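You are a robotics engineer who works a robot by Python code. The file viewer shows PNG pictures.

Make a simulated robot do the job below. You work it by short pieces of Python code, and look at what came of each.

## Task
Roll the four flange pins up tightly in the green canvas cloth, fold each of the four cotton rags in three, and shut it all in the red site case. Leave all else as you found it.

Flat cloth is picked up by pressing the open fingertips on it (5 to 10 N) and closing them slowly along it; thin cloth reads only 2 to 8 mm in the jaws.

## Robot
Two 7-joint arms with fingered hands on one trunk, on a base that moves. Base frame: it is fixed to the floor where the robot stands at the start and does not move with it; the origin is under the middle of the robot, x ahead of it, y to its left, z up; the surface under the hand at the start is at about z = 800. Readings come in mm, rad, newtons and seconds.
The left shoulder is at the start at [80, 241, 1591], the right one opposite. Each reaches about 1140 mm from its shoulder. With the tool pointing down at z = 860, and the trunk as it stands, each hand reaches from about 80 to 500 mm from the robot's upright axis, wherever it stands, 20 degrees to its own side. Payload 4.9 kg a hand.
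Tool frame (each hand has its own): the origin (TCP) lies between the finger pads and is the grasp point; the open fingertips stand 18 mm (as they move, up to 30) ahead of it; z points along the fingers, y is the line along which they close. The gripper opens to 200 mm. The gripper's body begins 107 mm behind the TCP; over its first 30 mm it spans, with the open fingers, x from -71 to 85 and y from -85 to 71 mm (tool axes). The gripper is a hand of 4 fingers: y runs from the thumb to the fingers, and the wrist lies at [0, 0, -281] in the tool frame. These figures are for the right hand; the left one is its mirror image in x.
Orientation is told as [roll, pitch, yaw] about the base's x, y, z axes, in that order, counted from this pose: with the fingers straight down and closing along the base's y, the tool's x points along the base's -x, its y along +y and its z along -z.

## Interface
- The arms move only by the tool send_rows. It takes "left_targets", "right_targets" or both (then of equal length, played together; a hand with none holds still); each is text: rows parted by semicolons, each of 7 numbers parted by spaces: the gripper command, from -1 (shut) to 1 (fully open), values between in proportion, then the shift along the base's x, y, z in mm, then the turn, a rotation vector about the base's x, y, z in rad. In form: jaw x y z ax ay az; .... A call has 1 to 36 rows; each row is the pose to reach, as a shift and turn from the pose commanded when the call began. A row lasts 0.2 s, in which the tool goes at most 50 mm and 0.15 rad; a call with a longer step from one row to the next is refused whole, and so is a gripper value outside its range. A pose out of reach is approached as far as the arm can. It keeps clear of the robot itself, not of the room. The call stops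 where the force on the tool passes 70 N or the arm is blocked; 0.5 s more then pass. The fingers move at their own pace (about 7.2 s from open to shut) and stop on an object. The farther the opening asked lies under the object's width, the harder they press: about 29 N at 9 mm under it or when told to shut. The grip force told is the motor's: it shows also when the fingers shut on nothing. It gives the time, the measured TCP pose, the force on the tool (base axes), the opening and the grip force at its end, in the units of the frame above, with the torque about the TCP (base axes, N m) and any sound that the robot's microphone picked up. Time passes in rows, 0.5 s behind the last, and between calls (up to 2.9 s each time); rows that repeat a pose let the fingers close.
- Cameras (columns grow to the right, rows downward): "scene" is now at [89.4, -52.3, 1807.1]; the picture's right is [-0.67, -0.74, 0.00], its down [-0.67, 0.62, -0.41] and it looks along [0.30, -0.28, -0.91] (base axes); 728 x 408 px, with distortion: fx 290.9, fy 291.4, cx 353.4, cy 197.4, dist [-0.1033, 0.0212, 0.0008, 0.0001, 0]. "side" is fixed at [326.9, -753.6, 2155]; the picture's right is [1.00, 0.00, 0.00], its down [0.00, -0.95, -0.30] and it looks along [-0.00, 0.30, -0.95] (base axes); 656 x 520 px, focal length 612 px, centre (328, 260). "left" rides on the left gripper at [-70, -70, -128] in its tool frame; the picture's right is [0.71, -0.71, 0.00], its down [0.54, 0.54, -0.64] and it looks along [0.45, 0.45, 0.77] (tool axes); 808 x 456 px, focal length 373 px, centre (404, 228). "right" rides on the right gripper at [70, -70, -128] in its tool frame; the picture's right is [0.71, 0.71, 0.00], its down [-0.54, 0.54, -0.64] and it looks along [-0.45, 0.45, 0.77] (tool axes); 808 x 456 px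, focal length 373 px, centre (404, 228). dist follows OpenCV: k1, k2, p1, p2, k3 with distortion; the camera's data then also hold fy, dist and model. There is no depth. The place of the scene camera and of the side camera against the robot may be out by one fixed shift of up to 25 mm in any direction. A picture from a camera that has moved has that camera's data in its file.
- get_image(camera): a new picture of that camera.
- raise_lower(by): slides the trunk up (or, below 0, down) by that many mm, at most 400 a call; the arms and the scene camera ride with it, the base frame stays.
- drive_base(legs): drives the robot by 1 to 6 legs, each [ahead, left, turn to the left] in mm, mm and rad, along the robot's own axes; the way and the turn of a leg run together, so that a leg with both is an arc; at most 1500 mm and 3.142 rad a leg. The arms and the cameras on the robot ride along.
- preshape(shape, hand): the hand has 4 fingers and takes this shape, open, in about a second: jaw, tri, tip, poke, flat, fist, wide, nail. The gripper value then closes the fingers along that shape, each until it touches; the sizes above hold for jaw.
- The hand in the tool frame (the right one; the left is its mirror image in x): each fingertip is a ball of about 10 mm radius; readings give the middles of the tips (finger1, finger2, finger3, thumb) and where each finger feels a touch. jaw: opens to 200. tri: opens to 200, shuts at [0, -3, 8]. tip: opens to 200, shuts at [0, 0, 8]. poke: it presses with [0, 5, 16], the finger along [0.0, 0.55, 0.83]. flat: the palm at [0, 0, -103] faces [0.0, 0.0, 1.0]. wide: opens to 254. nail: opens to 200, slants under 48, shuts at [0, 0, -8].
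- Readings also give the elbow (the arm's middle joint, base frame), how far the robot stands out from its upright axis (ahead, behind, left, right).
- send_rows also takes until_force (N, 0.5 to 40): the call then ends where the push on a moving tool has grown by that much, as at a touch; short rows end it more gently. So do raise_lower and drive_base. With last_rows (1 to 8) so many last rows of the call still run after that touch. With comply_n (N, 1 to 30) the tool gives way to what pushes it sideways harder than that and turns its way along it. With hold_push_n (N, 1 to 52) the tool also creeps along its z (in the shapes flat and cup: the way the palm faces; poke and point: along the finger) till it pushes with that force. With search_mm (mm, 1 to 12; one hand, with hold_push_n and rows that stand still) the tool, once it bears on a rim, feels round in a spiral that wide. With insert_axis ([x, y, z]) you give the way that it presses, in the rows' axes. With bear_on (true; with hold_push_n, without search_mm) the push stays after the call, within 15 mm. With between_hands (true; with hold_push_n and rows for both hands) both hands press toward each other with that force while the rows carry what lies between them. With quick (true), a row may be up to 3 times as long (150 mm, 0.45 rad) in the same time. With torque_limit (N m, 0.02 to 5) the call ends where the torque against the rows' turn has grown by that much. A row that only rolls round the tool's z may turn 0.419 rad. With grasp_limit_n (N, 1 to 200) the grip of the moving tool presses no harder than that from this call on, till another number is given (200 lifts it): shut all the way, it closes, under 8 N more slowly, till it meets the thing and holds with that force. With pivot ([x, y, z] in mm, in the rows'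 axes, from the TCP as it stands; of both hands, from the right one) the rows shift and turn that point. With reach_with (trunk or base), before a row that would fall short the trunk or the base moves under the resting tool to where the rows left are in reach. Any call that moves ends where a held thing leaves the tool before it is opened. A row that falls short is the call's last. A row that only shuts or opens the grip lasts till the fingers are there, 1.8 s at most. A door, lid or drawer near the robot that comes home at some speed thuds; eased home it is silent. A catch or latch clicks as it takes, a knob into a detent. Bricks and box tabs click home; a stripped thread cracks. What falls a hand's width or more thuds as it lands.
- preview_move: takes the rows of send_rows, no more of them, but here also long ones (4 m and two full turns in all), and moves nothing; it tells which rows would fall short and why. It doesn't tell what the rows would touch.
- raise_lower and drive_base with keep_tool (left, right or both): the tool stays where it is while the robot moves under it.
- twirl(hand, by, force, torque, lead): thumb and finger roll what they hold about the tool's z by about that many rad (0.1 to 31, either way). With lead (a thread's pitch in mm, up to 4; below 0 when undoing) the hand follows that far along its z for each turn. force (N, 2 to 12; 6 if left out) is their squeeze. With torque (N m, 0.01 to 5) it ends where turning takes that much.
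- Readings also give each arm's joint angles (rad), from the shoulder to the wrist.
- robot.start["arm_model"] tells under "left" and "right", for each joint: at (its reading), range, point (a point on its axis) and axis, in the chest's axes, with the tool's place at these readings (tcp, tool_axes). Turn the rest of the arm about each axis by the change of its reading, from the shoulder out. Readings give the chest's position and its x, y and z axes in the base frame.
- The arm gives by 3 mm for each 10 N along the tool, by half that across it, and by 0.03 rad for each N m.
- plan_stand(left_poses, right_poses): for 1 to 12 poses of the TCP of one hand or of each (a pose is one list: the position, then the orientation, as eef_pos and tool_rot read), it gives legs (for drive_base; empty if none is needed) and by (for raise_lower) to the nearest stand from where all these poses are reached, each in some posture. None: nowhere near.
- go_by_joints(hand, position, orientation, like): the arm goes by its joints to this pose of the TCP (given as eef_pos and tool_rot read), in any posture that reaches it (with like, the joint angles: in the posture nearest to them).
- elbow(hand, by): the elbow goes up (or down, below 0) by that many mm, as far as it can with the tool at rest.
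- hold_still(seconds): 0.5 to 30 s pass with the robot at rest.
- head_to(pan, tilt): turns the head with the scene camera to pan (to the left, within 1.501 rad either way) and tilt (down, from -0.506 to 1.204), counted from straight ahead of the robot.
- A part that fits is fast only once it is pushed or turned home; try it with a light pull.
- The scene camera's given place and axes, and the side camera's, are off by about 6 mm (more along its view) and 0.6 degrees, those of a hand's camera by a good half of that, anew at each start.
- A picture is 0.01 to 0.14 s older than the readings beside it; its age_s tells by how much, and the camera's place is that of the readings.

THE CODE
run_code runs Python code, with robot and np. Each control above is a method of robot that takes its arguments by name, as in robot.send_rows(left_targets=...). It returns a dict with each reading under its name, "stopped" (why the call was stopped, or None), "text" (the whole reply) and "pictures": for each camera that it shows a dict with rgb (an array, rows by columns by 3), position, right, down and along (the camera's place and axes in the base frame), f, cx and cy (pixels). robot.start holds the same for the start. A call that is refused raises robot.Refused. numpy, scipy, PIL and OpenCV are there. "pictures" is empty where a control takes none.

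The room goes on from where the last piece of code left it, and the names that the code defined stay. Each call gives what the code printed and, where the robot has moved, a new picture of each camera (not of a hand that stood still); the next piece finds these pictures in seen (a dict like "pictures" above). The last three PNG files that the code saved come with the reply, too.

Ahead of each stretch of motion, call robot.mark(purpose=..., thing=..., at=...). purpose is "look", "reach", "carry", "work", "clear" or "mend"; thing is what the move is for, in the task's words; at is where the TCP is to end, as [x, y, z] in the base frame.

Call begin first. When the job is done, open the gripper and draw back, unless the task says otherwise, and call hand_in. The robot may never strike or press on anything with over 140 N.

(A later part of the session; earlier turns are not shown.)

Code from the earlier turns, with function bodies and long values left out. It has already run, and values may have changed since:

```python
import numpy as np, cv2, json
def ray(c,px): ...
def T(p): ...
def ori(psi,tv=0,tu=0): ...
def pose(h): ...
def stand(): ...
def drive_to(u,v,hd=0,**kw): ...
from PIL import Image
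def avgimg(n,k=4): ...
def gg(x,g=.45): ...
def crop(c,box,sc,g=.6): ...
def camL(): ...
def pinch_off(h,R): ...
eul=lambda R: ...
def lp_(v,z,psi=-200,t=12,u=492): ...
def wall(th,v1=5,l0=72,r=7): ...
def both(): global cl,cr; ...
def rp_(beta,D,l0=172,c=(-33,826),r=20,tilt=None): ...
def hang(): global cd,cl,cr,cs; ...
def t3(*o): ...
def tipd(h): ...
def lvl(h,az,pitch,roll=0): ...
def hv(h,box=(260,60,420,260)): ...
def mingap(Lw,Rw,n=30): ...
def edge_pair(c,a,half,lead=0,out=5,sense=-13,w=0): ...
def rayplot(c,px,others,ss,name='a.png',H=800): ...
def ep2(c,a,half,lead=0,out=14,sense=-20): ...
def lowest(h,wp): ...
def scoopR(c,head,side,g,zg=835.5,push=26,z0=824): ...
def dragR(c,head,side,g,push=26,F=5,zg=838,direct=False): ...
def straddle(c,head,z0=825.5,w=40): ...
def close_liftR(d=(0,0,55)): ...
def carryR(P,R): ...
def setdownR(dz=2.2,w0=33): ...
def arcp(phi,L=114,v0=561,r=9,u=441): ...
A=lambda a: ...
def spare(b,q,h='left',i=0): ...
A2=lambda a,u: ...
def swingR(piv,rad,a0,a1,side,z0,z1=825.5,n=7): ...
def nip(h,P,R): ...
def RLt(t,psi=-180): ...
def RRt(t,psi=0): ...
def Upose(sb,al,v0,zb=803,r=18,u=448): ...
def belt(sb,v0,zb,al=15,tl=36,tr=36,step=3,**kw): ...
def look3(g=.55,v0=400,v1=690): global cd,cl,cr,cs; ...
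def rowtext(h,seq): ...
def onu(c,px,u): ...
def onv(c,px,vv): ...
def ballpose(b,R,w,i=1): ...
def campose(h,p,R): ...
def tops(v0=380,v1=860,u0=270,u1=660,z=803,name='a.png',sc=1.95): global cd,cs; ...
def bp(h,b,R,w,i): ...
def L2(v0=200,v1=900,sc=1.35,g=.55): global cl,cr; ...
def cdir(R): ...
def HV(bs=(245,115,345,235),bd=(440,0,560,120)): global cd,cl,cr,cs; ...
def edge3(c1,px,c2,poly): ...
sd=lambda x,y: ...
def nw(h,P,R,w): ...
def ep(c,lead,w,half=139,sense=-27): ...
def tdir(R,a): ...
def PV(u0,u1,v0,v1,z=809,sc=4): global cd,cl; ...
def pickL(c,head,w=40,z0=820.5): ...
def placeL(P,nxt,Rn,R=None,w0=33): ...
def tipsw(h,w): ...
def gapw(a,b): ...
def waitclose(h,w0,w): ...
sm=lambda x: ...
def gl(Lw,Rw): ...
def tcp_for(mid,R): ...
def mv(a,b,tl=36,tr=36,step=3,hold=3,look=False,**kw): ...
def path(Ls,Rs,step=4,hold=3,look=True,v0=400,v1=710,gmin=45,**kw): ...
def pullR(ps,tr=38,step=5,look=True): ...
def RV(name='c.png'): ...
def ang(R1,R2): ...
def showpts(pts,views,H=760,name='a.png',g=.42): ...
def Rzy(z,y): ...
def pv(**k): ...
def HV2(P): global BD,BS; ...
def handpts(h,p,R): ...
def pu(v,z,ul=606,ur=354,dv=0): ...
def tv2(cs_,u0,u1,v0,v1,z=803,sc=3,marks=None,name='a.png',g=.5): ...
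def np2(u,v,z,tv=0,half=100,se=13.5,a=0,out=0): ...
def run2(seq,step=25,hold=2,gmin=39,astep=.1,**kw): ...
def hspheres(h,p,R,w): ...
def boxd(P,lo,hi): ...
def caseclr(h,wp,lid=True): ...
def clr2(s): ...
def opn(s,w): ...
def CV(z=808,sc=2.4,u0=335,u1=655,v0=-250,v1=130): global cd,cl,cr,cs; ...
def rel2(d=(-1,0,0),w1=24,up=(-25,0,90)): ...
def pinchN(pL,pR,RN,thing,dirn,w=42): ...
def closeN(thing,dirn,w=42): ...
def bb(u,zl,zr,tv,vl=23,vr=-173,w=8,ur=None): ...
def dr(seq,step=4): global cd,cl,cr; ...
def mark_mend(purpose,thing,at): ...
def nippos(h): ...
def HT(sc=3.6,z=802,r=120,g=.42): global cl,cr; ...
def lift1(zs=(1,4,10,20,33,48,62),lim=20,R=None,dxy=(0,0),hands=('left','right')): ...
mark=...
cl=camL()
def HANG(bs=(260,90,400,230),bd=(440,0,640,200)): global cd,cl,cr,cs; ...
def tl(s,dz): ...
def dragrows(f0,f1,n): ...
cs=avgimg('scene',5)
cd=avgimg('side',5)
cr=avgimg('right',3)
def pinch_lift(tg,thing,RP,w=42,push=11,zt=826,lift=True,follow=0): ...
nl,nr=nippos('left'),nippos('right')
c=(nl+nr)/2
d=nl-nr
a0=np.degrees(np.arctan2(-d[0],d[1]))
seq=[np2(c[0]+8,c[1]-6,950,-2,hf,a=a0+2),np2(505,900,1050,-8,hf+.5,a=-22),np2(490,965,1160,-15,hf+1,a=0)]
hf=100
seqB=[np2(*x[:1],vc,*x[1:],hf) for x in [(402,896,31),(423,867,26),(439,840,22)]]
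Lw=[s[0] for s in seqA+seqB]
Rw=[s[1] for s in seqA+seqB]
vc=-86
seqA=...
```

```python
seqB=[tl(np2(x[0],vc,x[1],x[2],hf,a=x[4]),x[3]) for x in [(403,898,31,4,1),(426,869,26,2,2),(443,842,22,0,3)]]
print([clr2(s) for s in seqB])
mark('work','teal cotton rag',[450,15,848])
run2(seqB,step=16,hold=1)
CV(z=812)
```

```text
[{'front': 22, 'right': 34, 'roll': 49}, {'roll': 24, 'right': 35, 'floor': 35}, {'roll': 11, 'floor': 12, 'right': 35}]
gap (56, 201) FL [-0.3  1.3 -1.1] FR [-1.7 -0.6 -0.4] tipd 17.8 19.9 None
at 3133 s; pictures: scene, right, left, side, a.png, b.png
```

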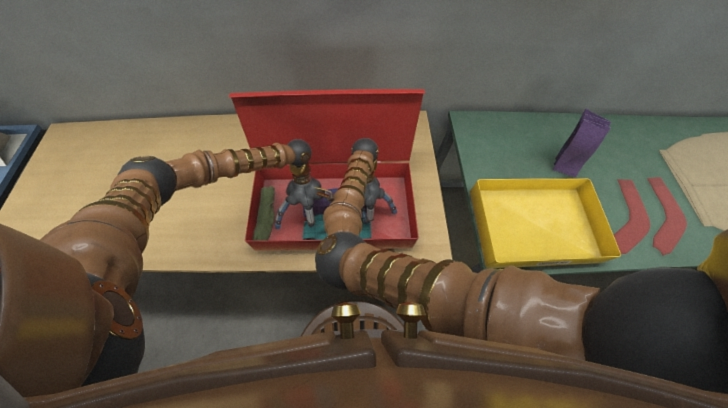

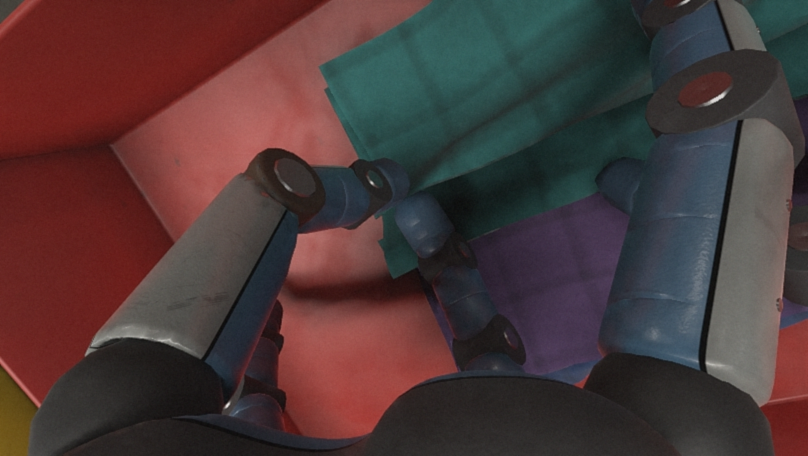

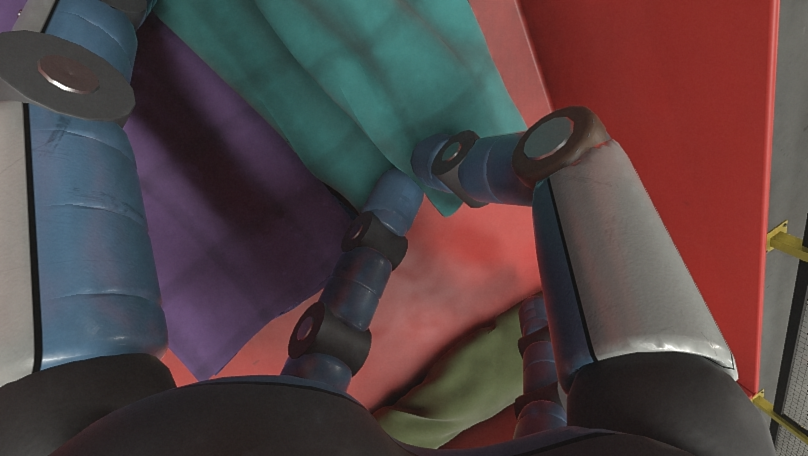

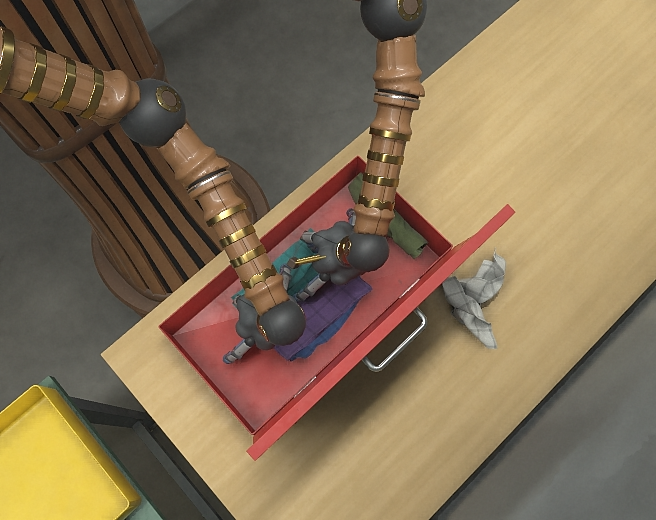

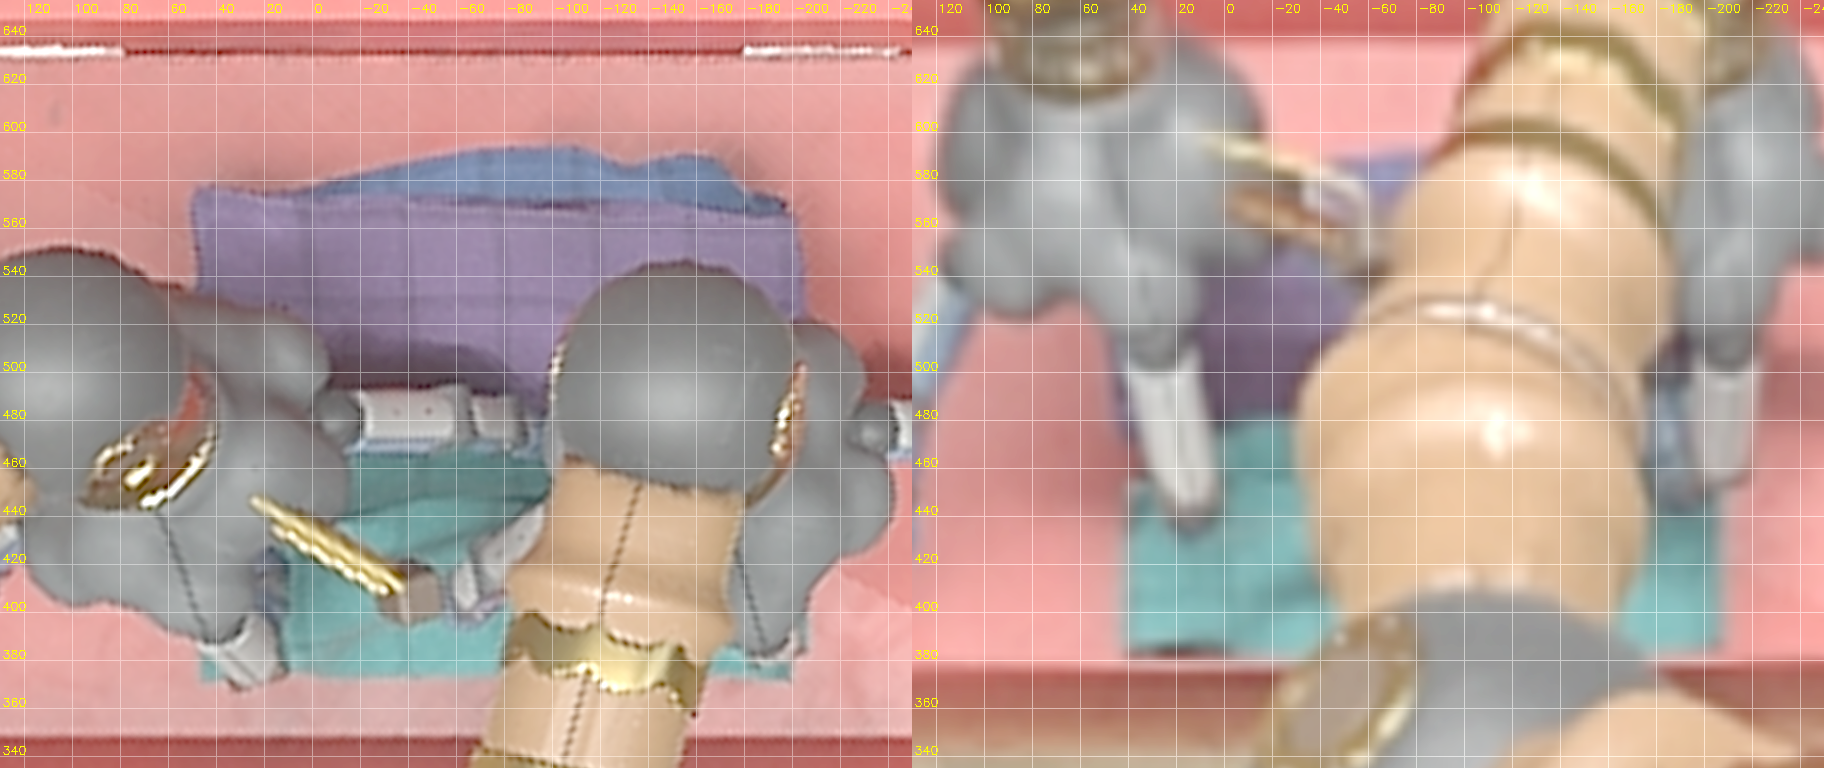

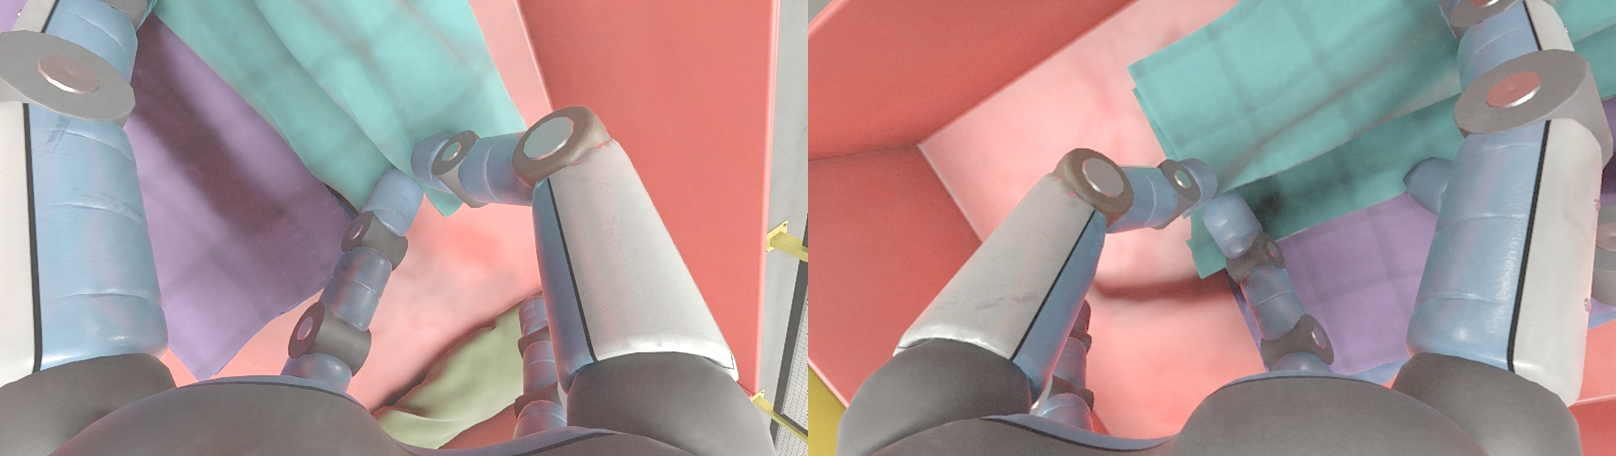

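```python
mark('clear','teal cotton rag',[465,15,965])
rel2(d=(1,-.25,0),up=(0,0,95))
CV(z=812)
```

```text
[{'right': 8, 'roll': 10, 'floor': 16}, {'right': 7, 'roll': 15, 'floor': 19}, {'right': 6, 'roll': 33, 'floor': 37}, {'right': 10, 'left': 56, 'skirt': 58}]
at 3136 s; pictures: scene, right, left, side, a.png, b.png
```

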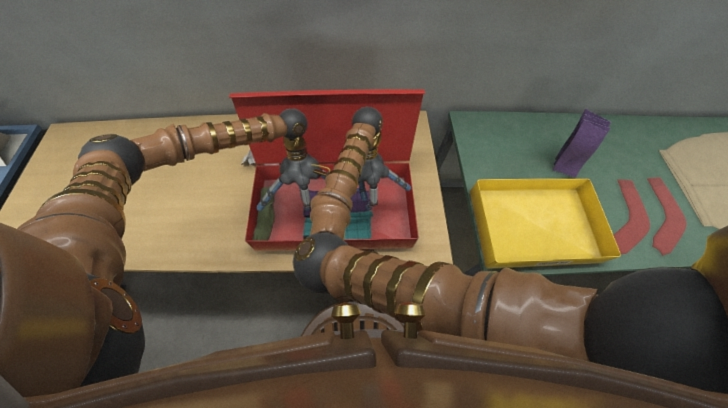

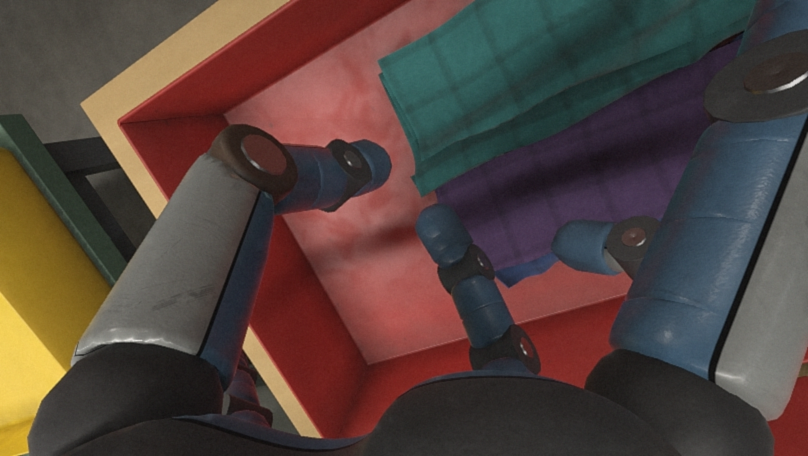

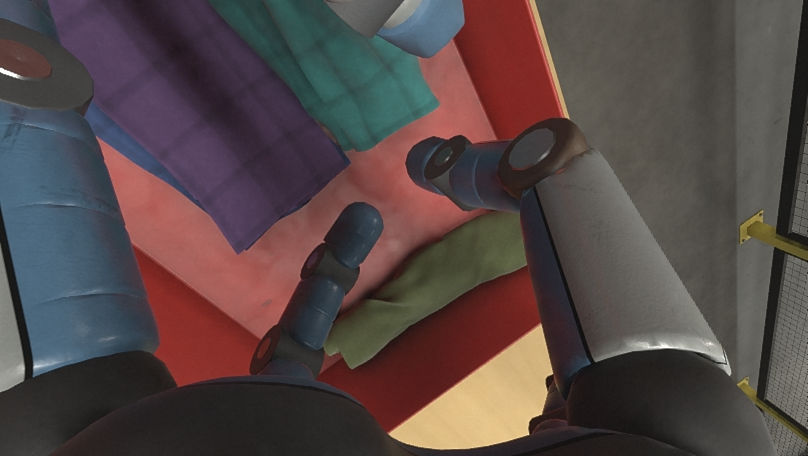

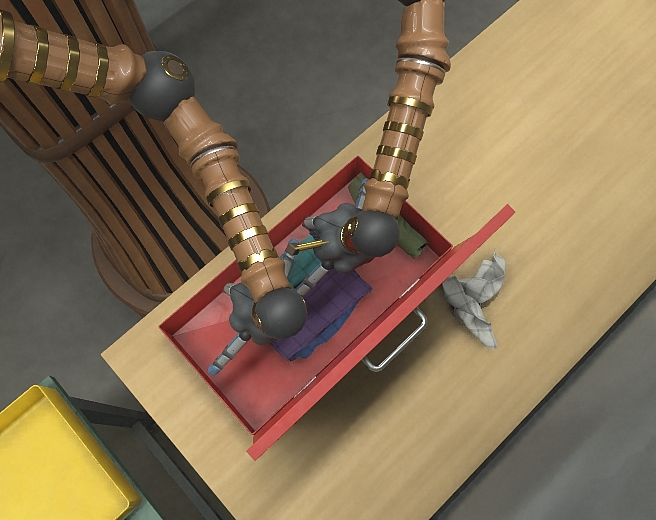

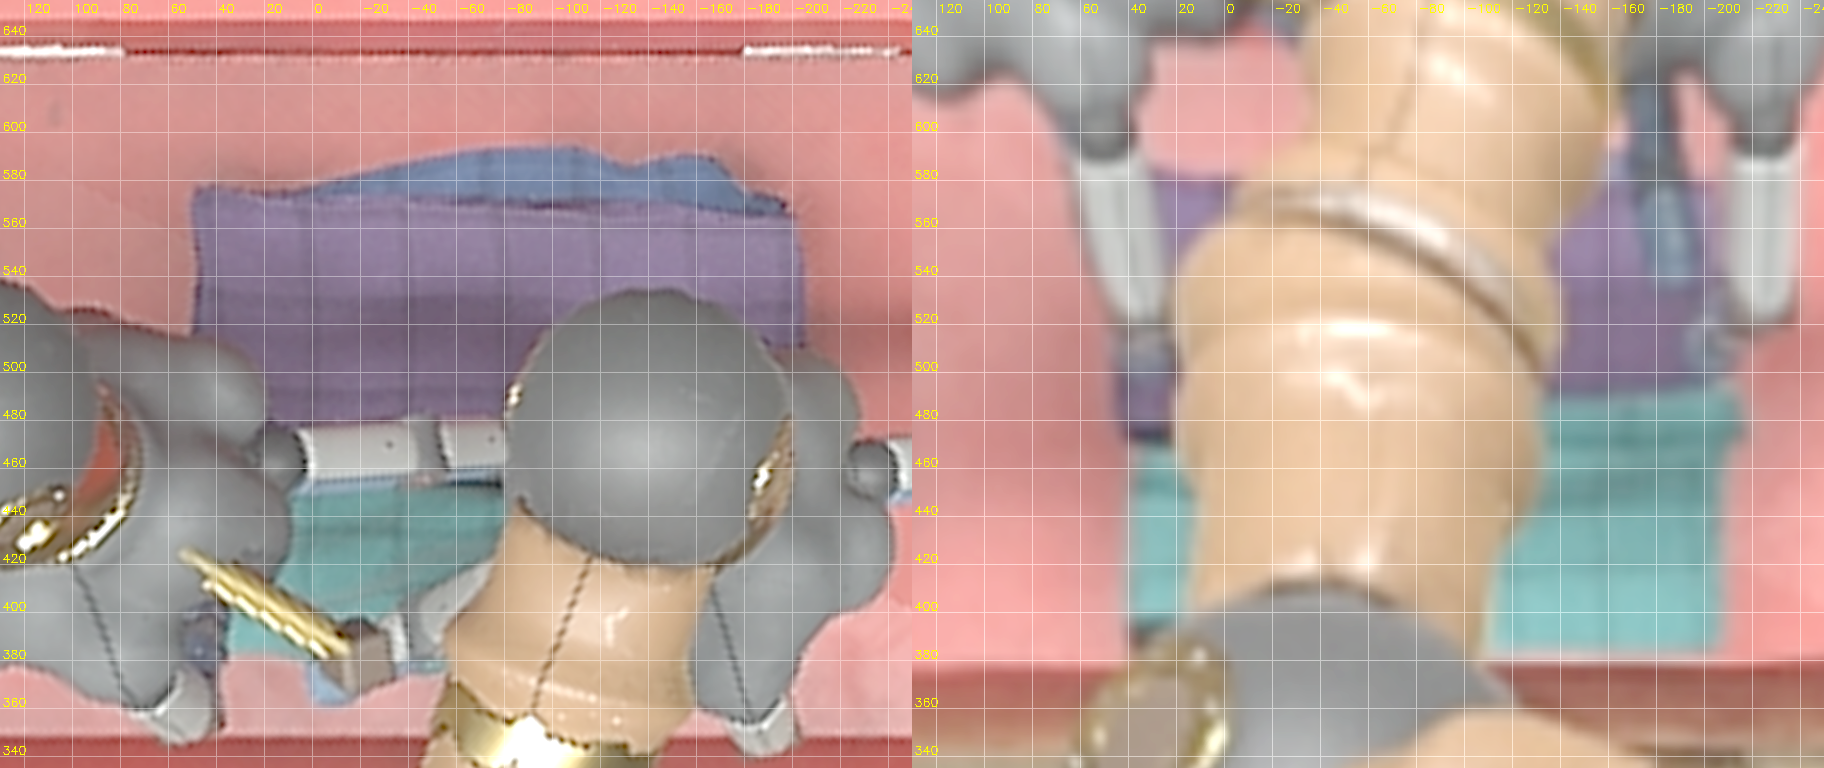

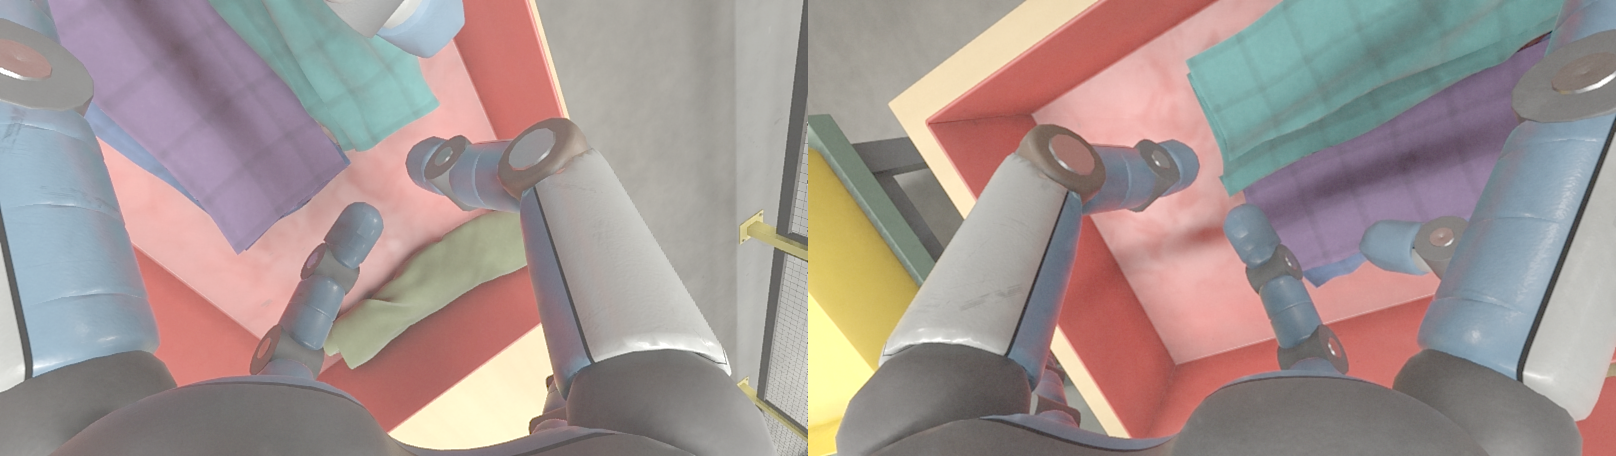

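```python
cl=camL();cr=avgimg('right',6)
tv2((cl,),340,520,-110,90,z=812,sc=4.5,g=.45,name='a.png')
tv2((cr,),340,520,-240,-20,z=812,sc=4.5,g=.45,name='b.png')
a=Image.open('a.png');b=Image.open('b.png');Image.fromarray(np.hstack([np.array(a),np.array(b)])).save('a.png')
Image.fromarray(np.hstack([crop(cl,(200,0,470,180),3.4,.4),crop(cr,(360,0,660,200),3.06,.4)[:612]])).save('b.png')
```

```text
at 3136 s; pictures: a.png, b.png
```

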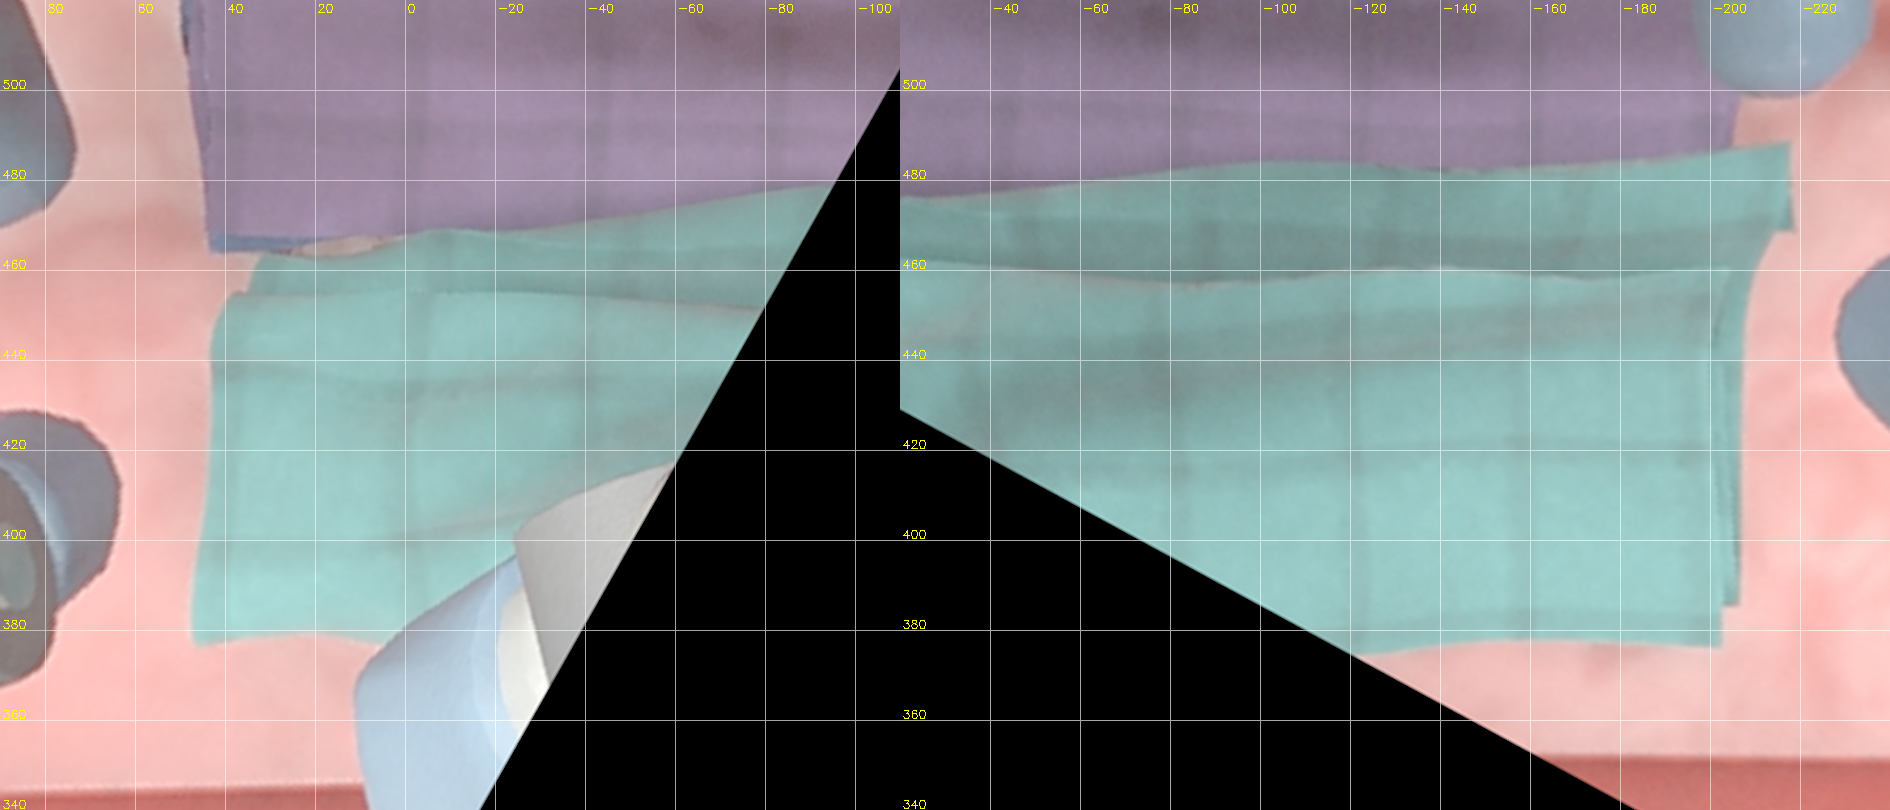

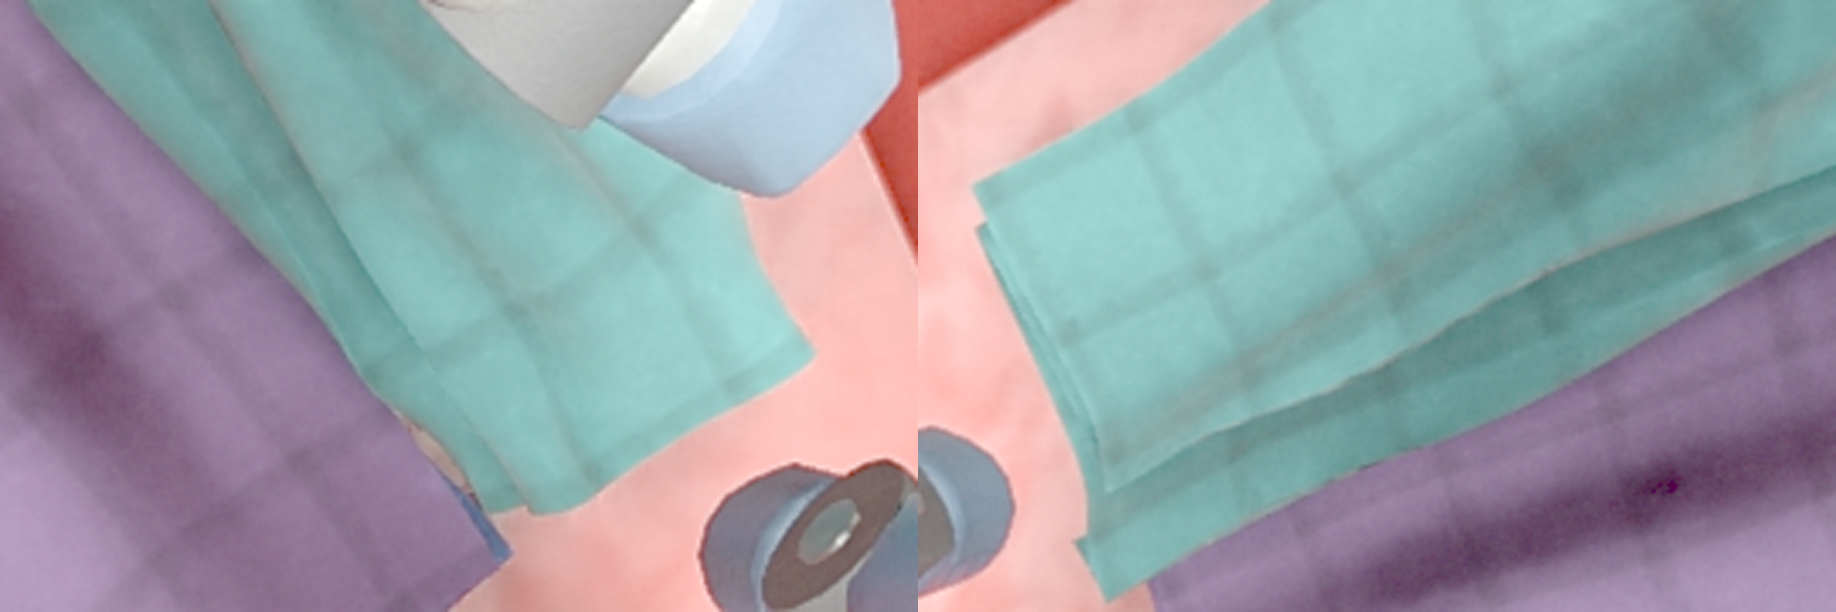

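```python
print(clr2(((T(pose('left')[0]),pose('left')[1],24),(T(pose('right')[0]),pose('right')[1],24))), lowest('left',(T(pose('left')[0]),pose('left')[1],24)), lowest('right',(T(pose('right')[0]),pose('right')[1],24)))
mark('reach','white cotton rag',[460,520,965])
drive_to(-45,590,0)
cs=avgimg('scene',8);cd=avgimg('side',8);cr=avgimg('right',4)
tv2((cd,cs),630,900,110,390,z=815,sc=3.3,g=.9)
tv2((cd,),335,655,-250,240,z=812,sc=2.6,g=.55,name='b.png')
```

```text
{'right': 46, 'skirt': 54, 'lid': 73} [960, 947, 988, 961] [992, 951, 965, 967]
left T [479.6 781.7 962.1] psi,tv,tu [-72.4  22.2  -1.5] F [-0.6  1.1 -1.7] w 24.4 g 0.0 q [0.73, 1.12, -1.98, 1.57, 1.42, -1.41, 1.23]
right T [480.9 579.3 966.4] psi,tv,tu [-72.   22.1  -1.4] F [-0.4  0.3 -1.4] w 23.3 g 0.0 q [-1.23, 0.86, 1.65, 1.47, -1.0, -1.8, -0.62]
t 3141.4 stand [ -45.6  609.5    0.2 1600.8]
at 3141 s; pictures: scene, right, left, side, a.png, b.png
```

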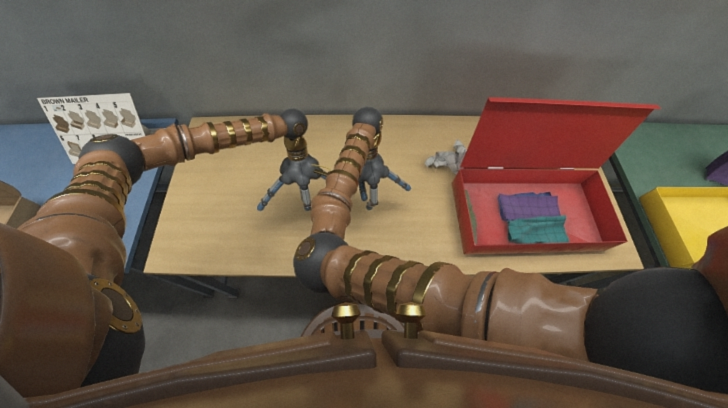

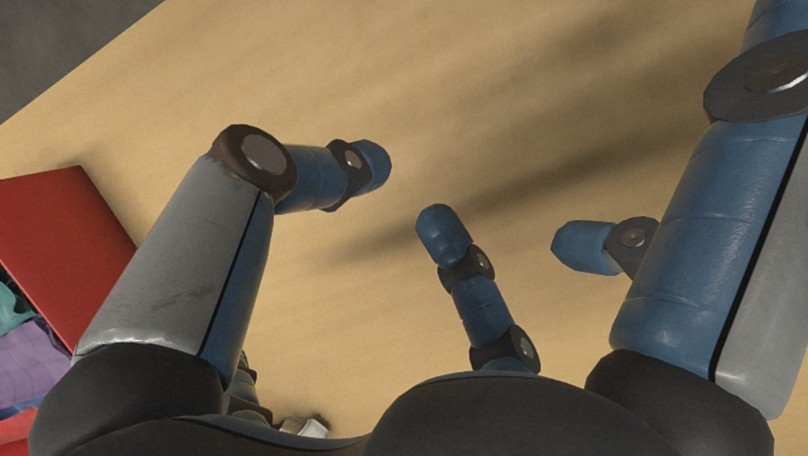

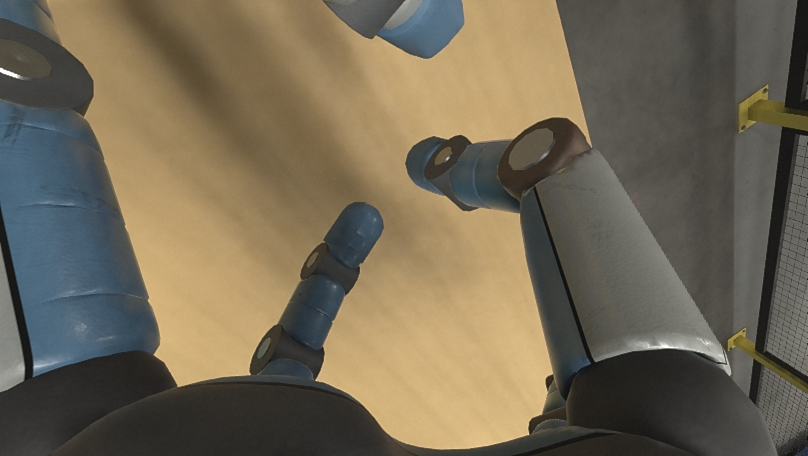

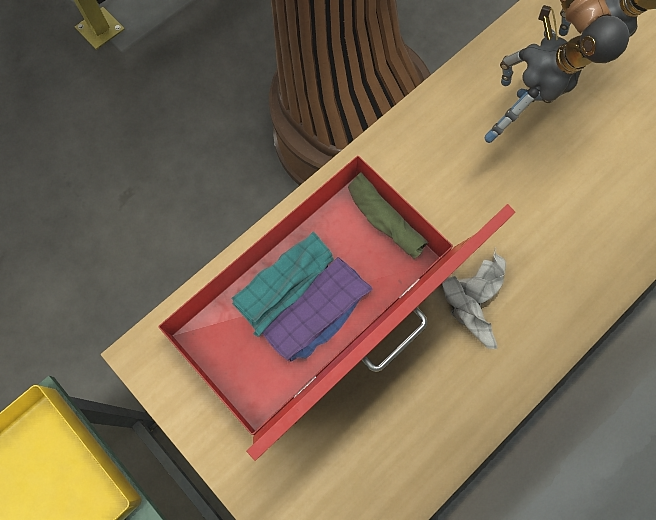

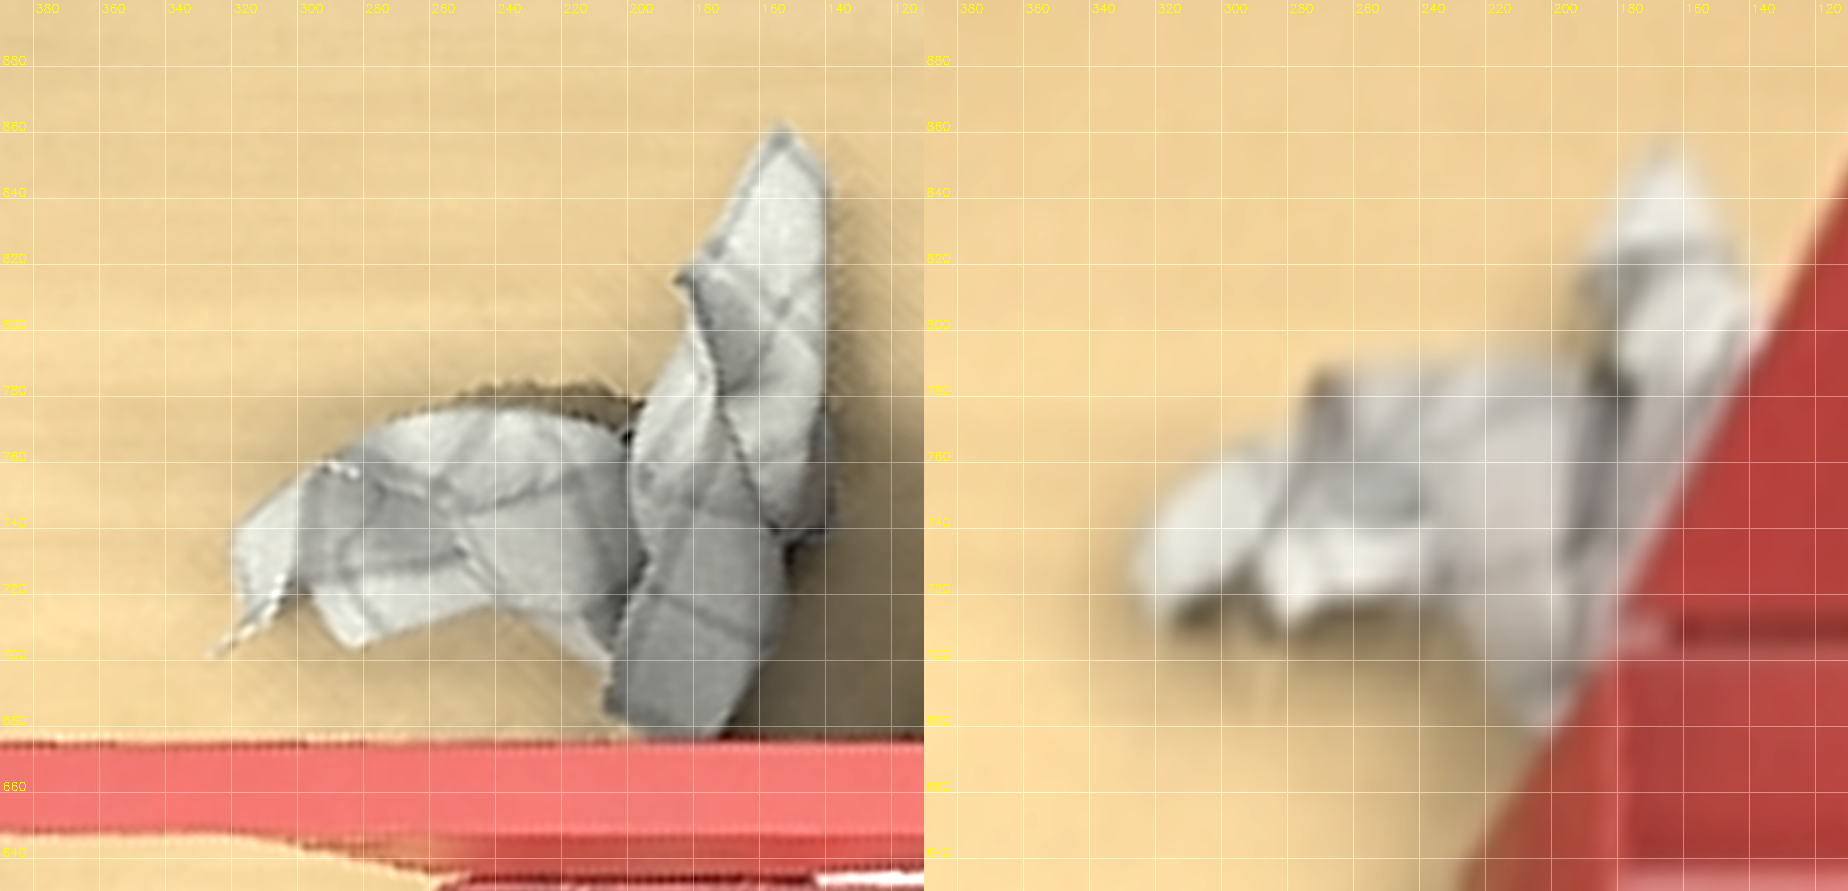

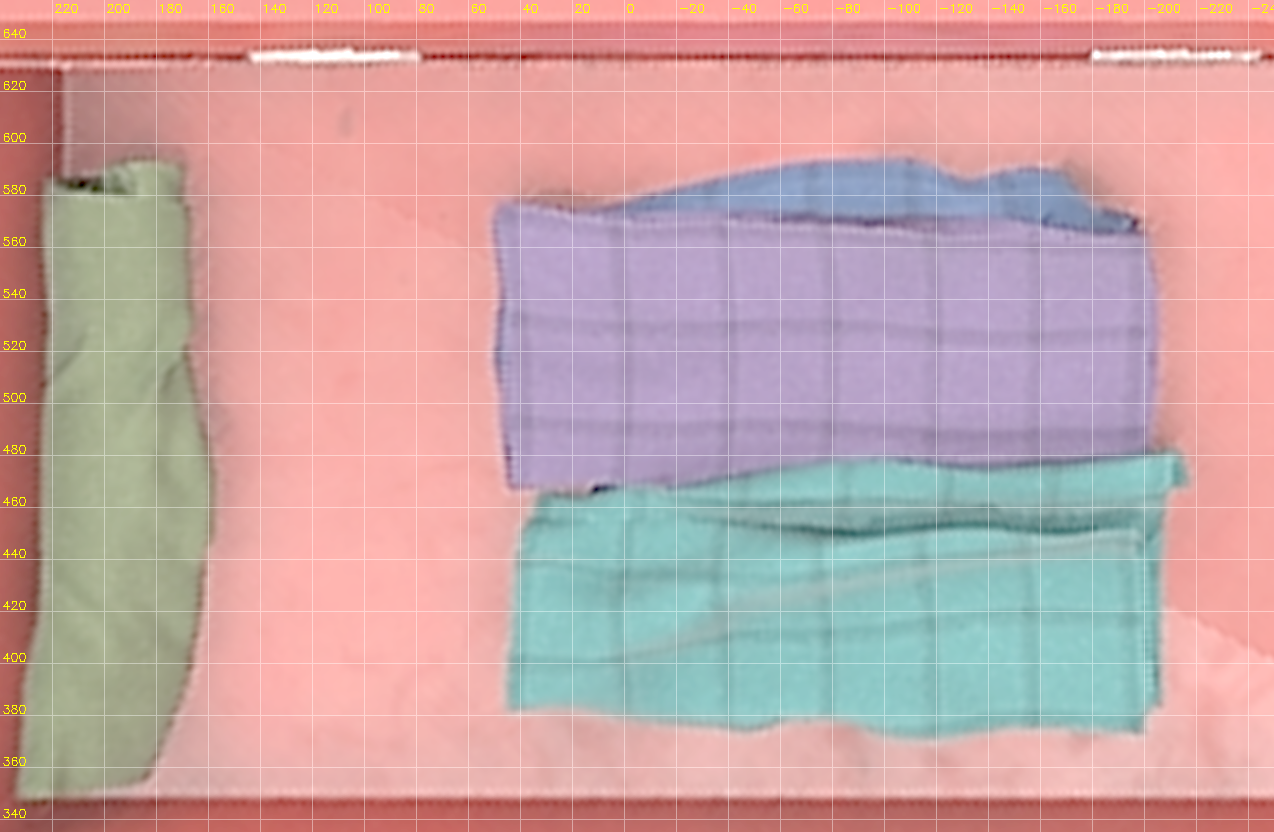

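```python
RW=ori(-90,-8,-15)
seq=[((np.array([480.,900,965]),ori(-74,15,0),30),(np.array([490.,530,965]),ori(-73,16,0),30)),
     ((np.array([460.,960,965]),ori(-76.5,5,0),36),(np.array([600.,450,950]),ori(-82,3,-8),36)),
     ((np.array([450.,980,965]),ori(-76.5,0,0),36),(np.array([700.,360,915]),RW,36))]
print([{k:round(v) for k,v in caseclr('right',s[1]).items() if v<150} for s in seq])
mark('reach','white cotton rag',[712,320,830])
run2(seq,step=40,hold=0)
cr=avgimg('right',6)
Image.fromarray(gg(cv2.resize(cr['rgb'],None,fx=2.2,fy=2.2,interpolation=cv2.INTER_CUBIC),.8)).save('a.png')
```

```text
[{}, {'back': 97, 'left': 96, 'roll': 149, 'lid': 71, 'skirt': 64}, {'back': 69, 'left': 69, 'roll': 145, 'lid': 21, 'skirt': 24}]
gap (51, 207) FL [-0.3  0.3 -0.7] FR [-0.6  0.7 -0.2] tipd 56.2 56.2 None
at 3145 s; pictures: scene, right, left, side, a.png
```

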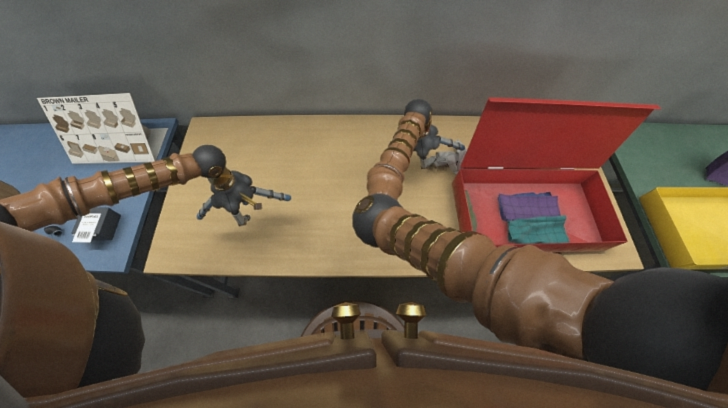

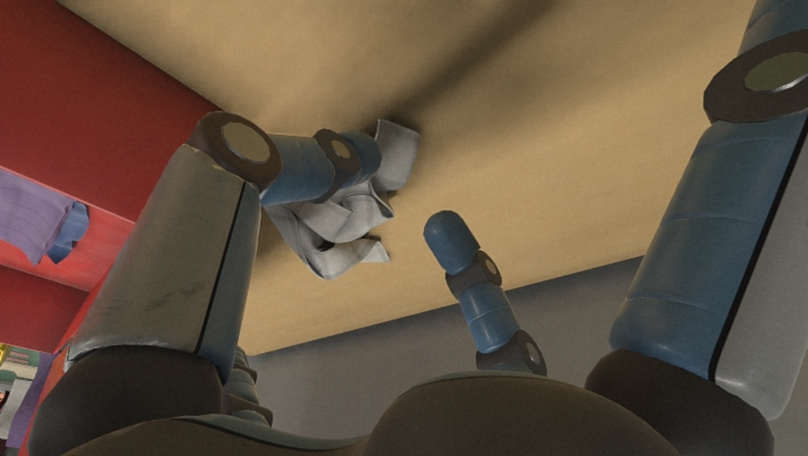

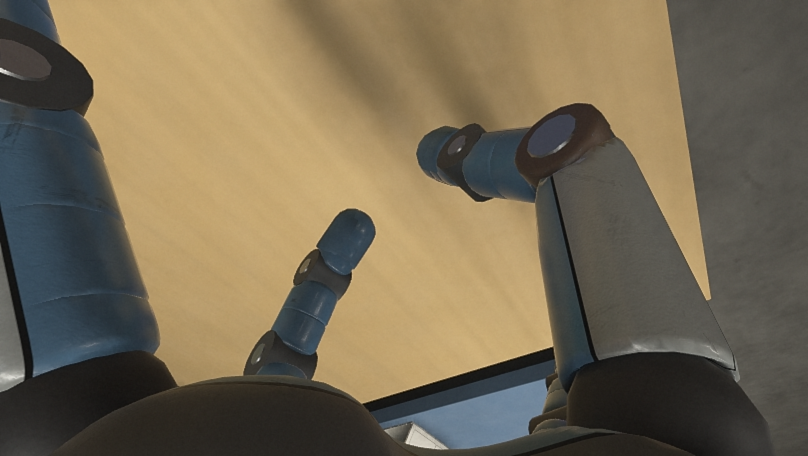

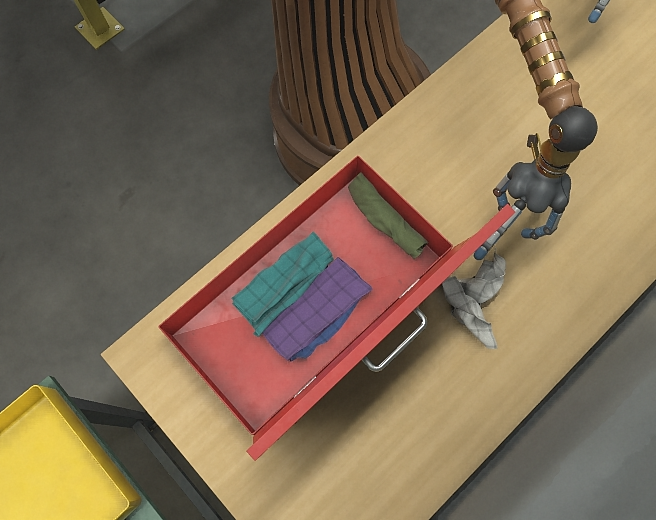

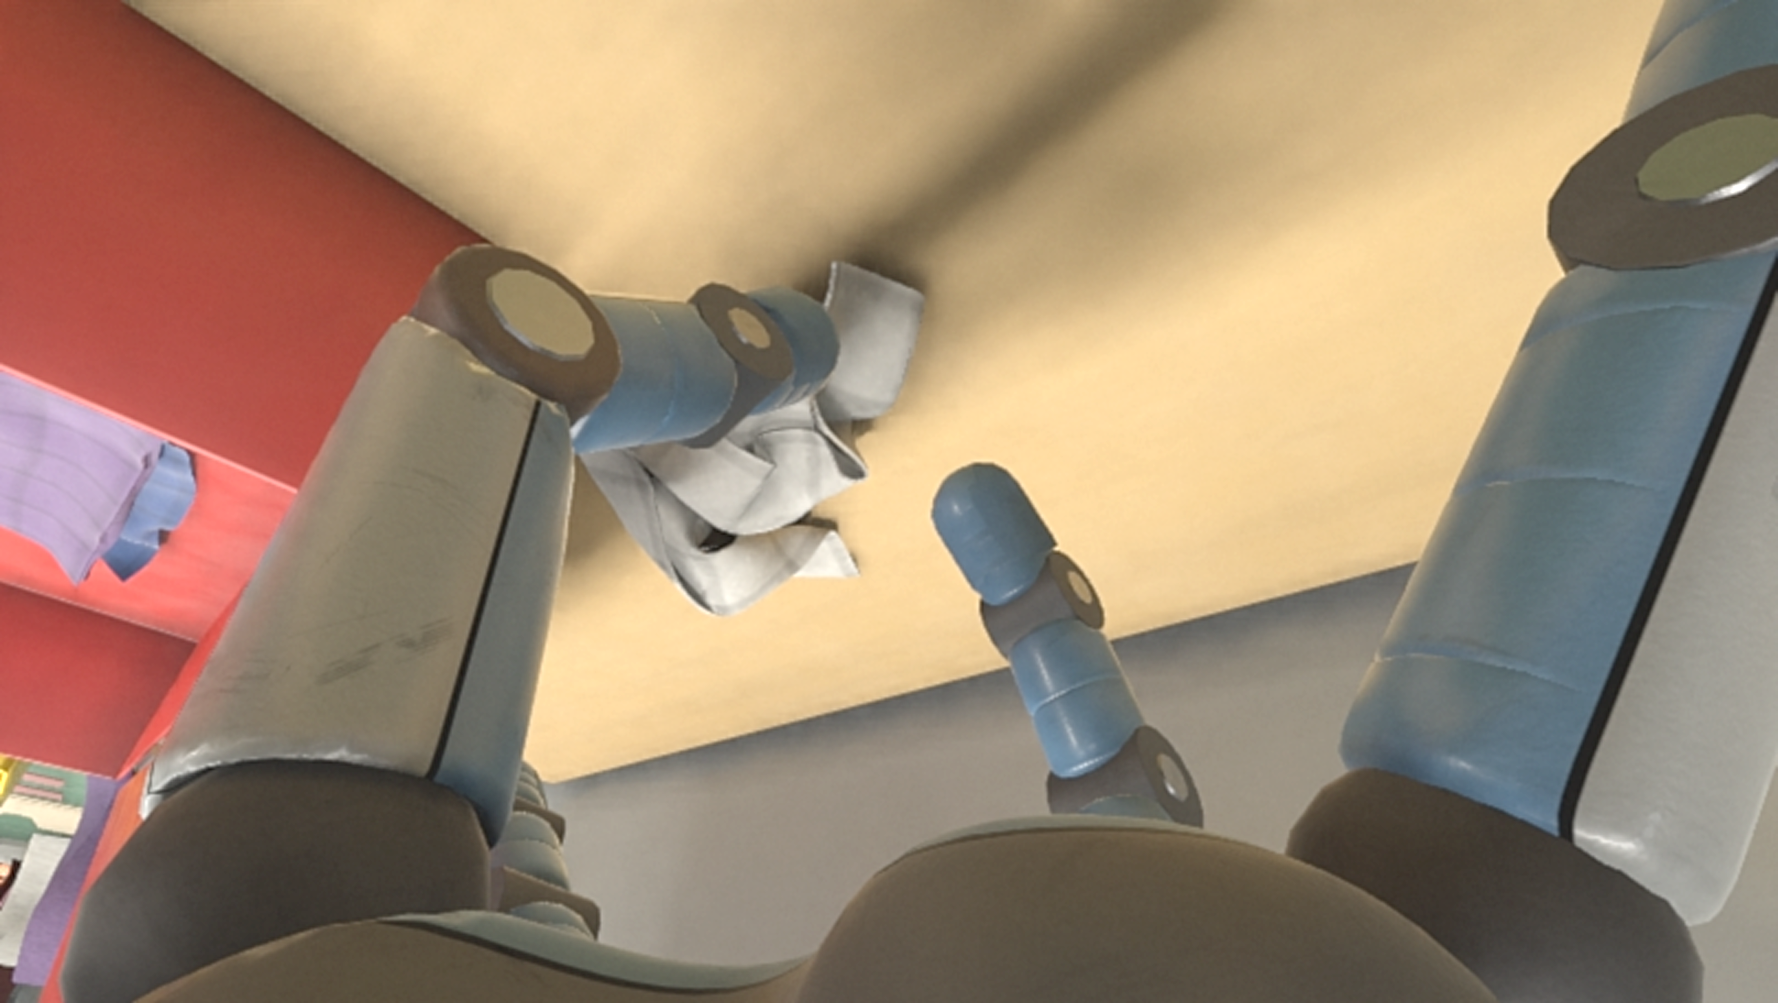

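```python
cd=avgimg('side',8);cs=avgimg('scene',6)
Image.fromarray(np.hstack([crop(cr,(250,100,440,290),4.7,.9)[:890],crop(cd,(435,240,525,355),7.75,.95)[:890]])).save('a.png')
for px in [(379.5,119),(420,133)]:
    o=np.array(cr['position']);d=np.array(ray(cr,px)).ravel()[:3]
    print(px,[T(o+d*(z-o[2])/d[2]).round().tolist() for z in (802,815,830,845)])
for px in [(493,252.5),(505,260),(483,261),(495,347)]:
    o=np.array(cd['position']);d=np.array(ray(cd,px)).ravel()[:3]
    print(px,[T(o+d*(z-o[2])/d[2]).round().tolist() for z in (802,815,830,845)])
```

```text
(379.5, 119) [[712.0, 308.0, 802.0], [706.0, 318.0, 815.0], [699.0, 329.0, 830.0], [692.0, 340.0, 845.0]]
(420, 133) [[740.0, 322.0, 802.0], [733.0, 330.0, 815.0], [723.0, 340.0, 830.0], [714.0, 350.0, 845.0]]
(493, 252.5) [[707.0, 319.0, 802.0], [707.0, 313.0, 815.0], [708.0, 307.0, 830.0], [709.0, 300.0, 845.0]]
(505, 260) [[738.0, 326.0, 802.0], [739.0, 320.0, 815.0], [739.0, 313.0, 830.0], [739.0, 307.0, 845.0]]
(483, 261) [[705.0, 286.0, 802.0], [706.0, 281.0, 815.0], [706.0, 275.0, 830.0], [707.0, 269.0, 845.0]]
(495, 347) [[860.0, 157.0, 802.0], [859.0, 153.0, 815.0], [858.0, 148.0, 830.0], [857.0, 144.0, 845.0]]
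at 3145 s; pictures: a.png
```

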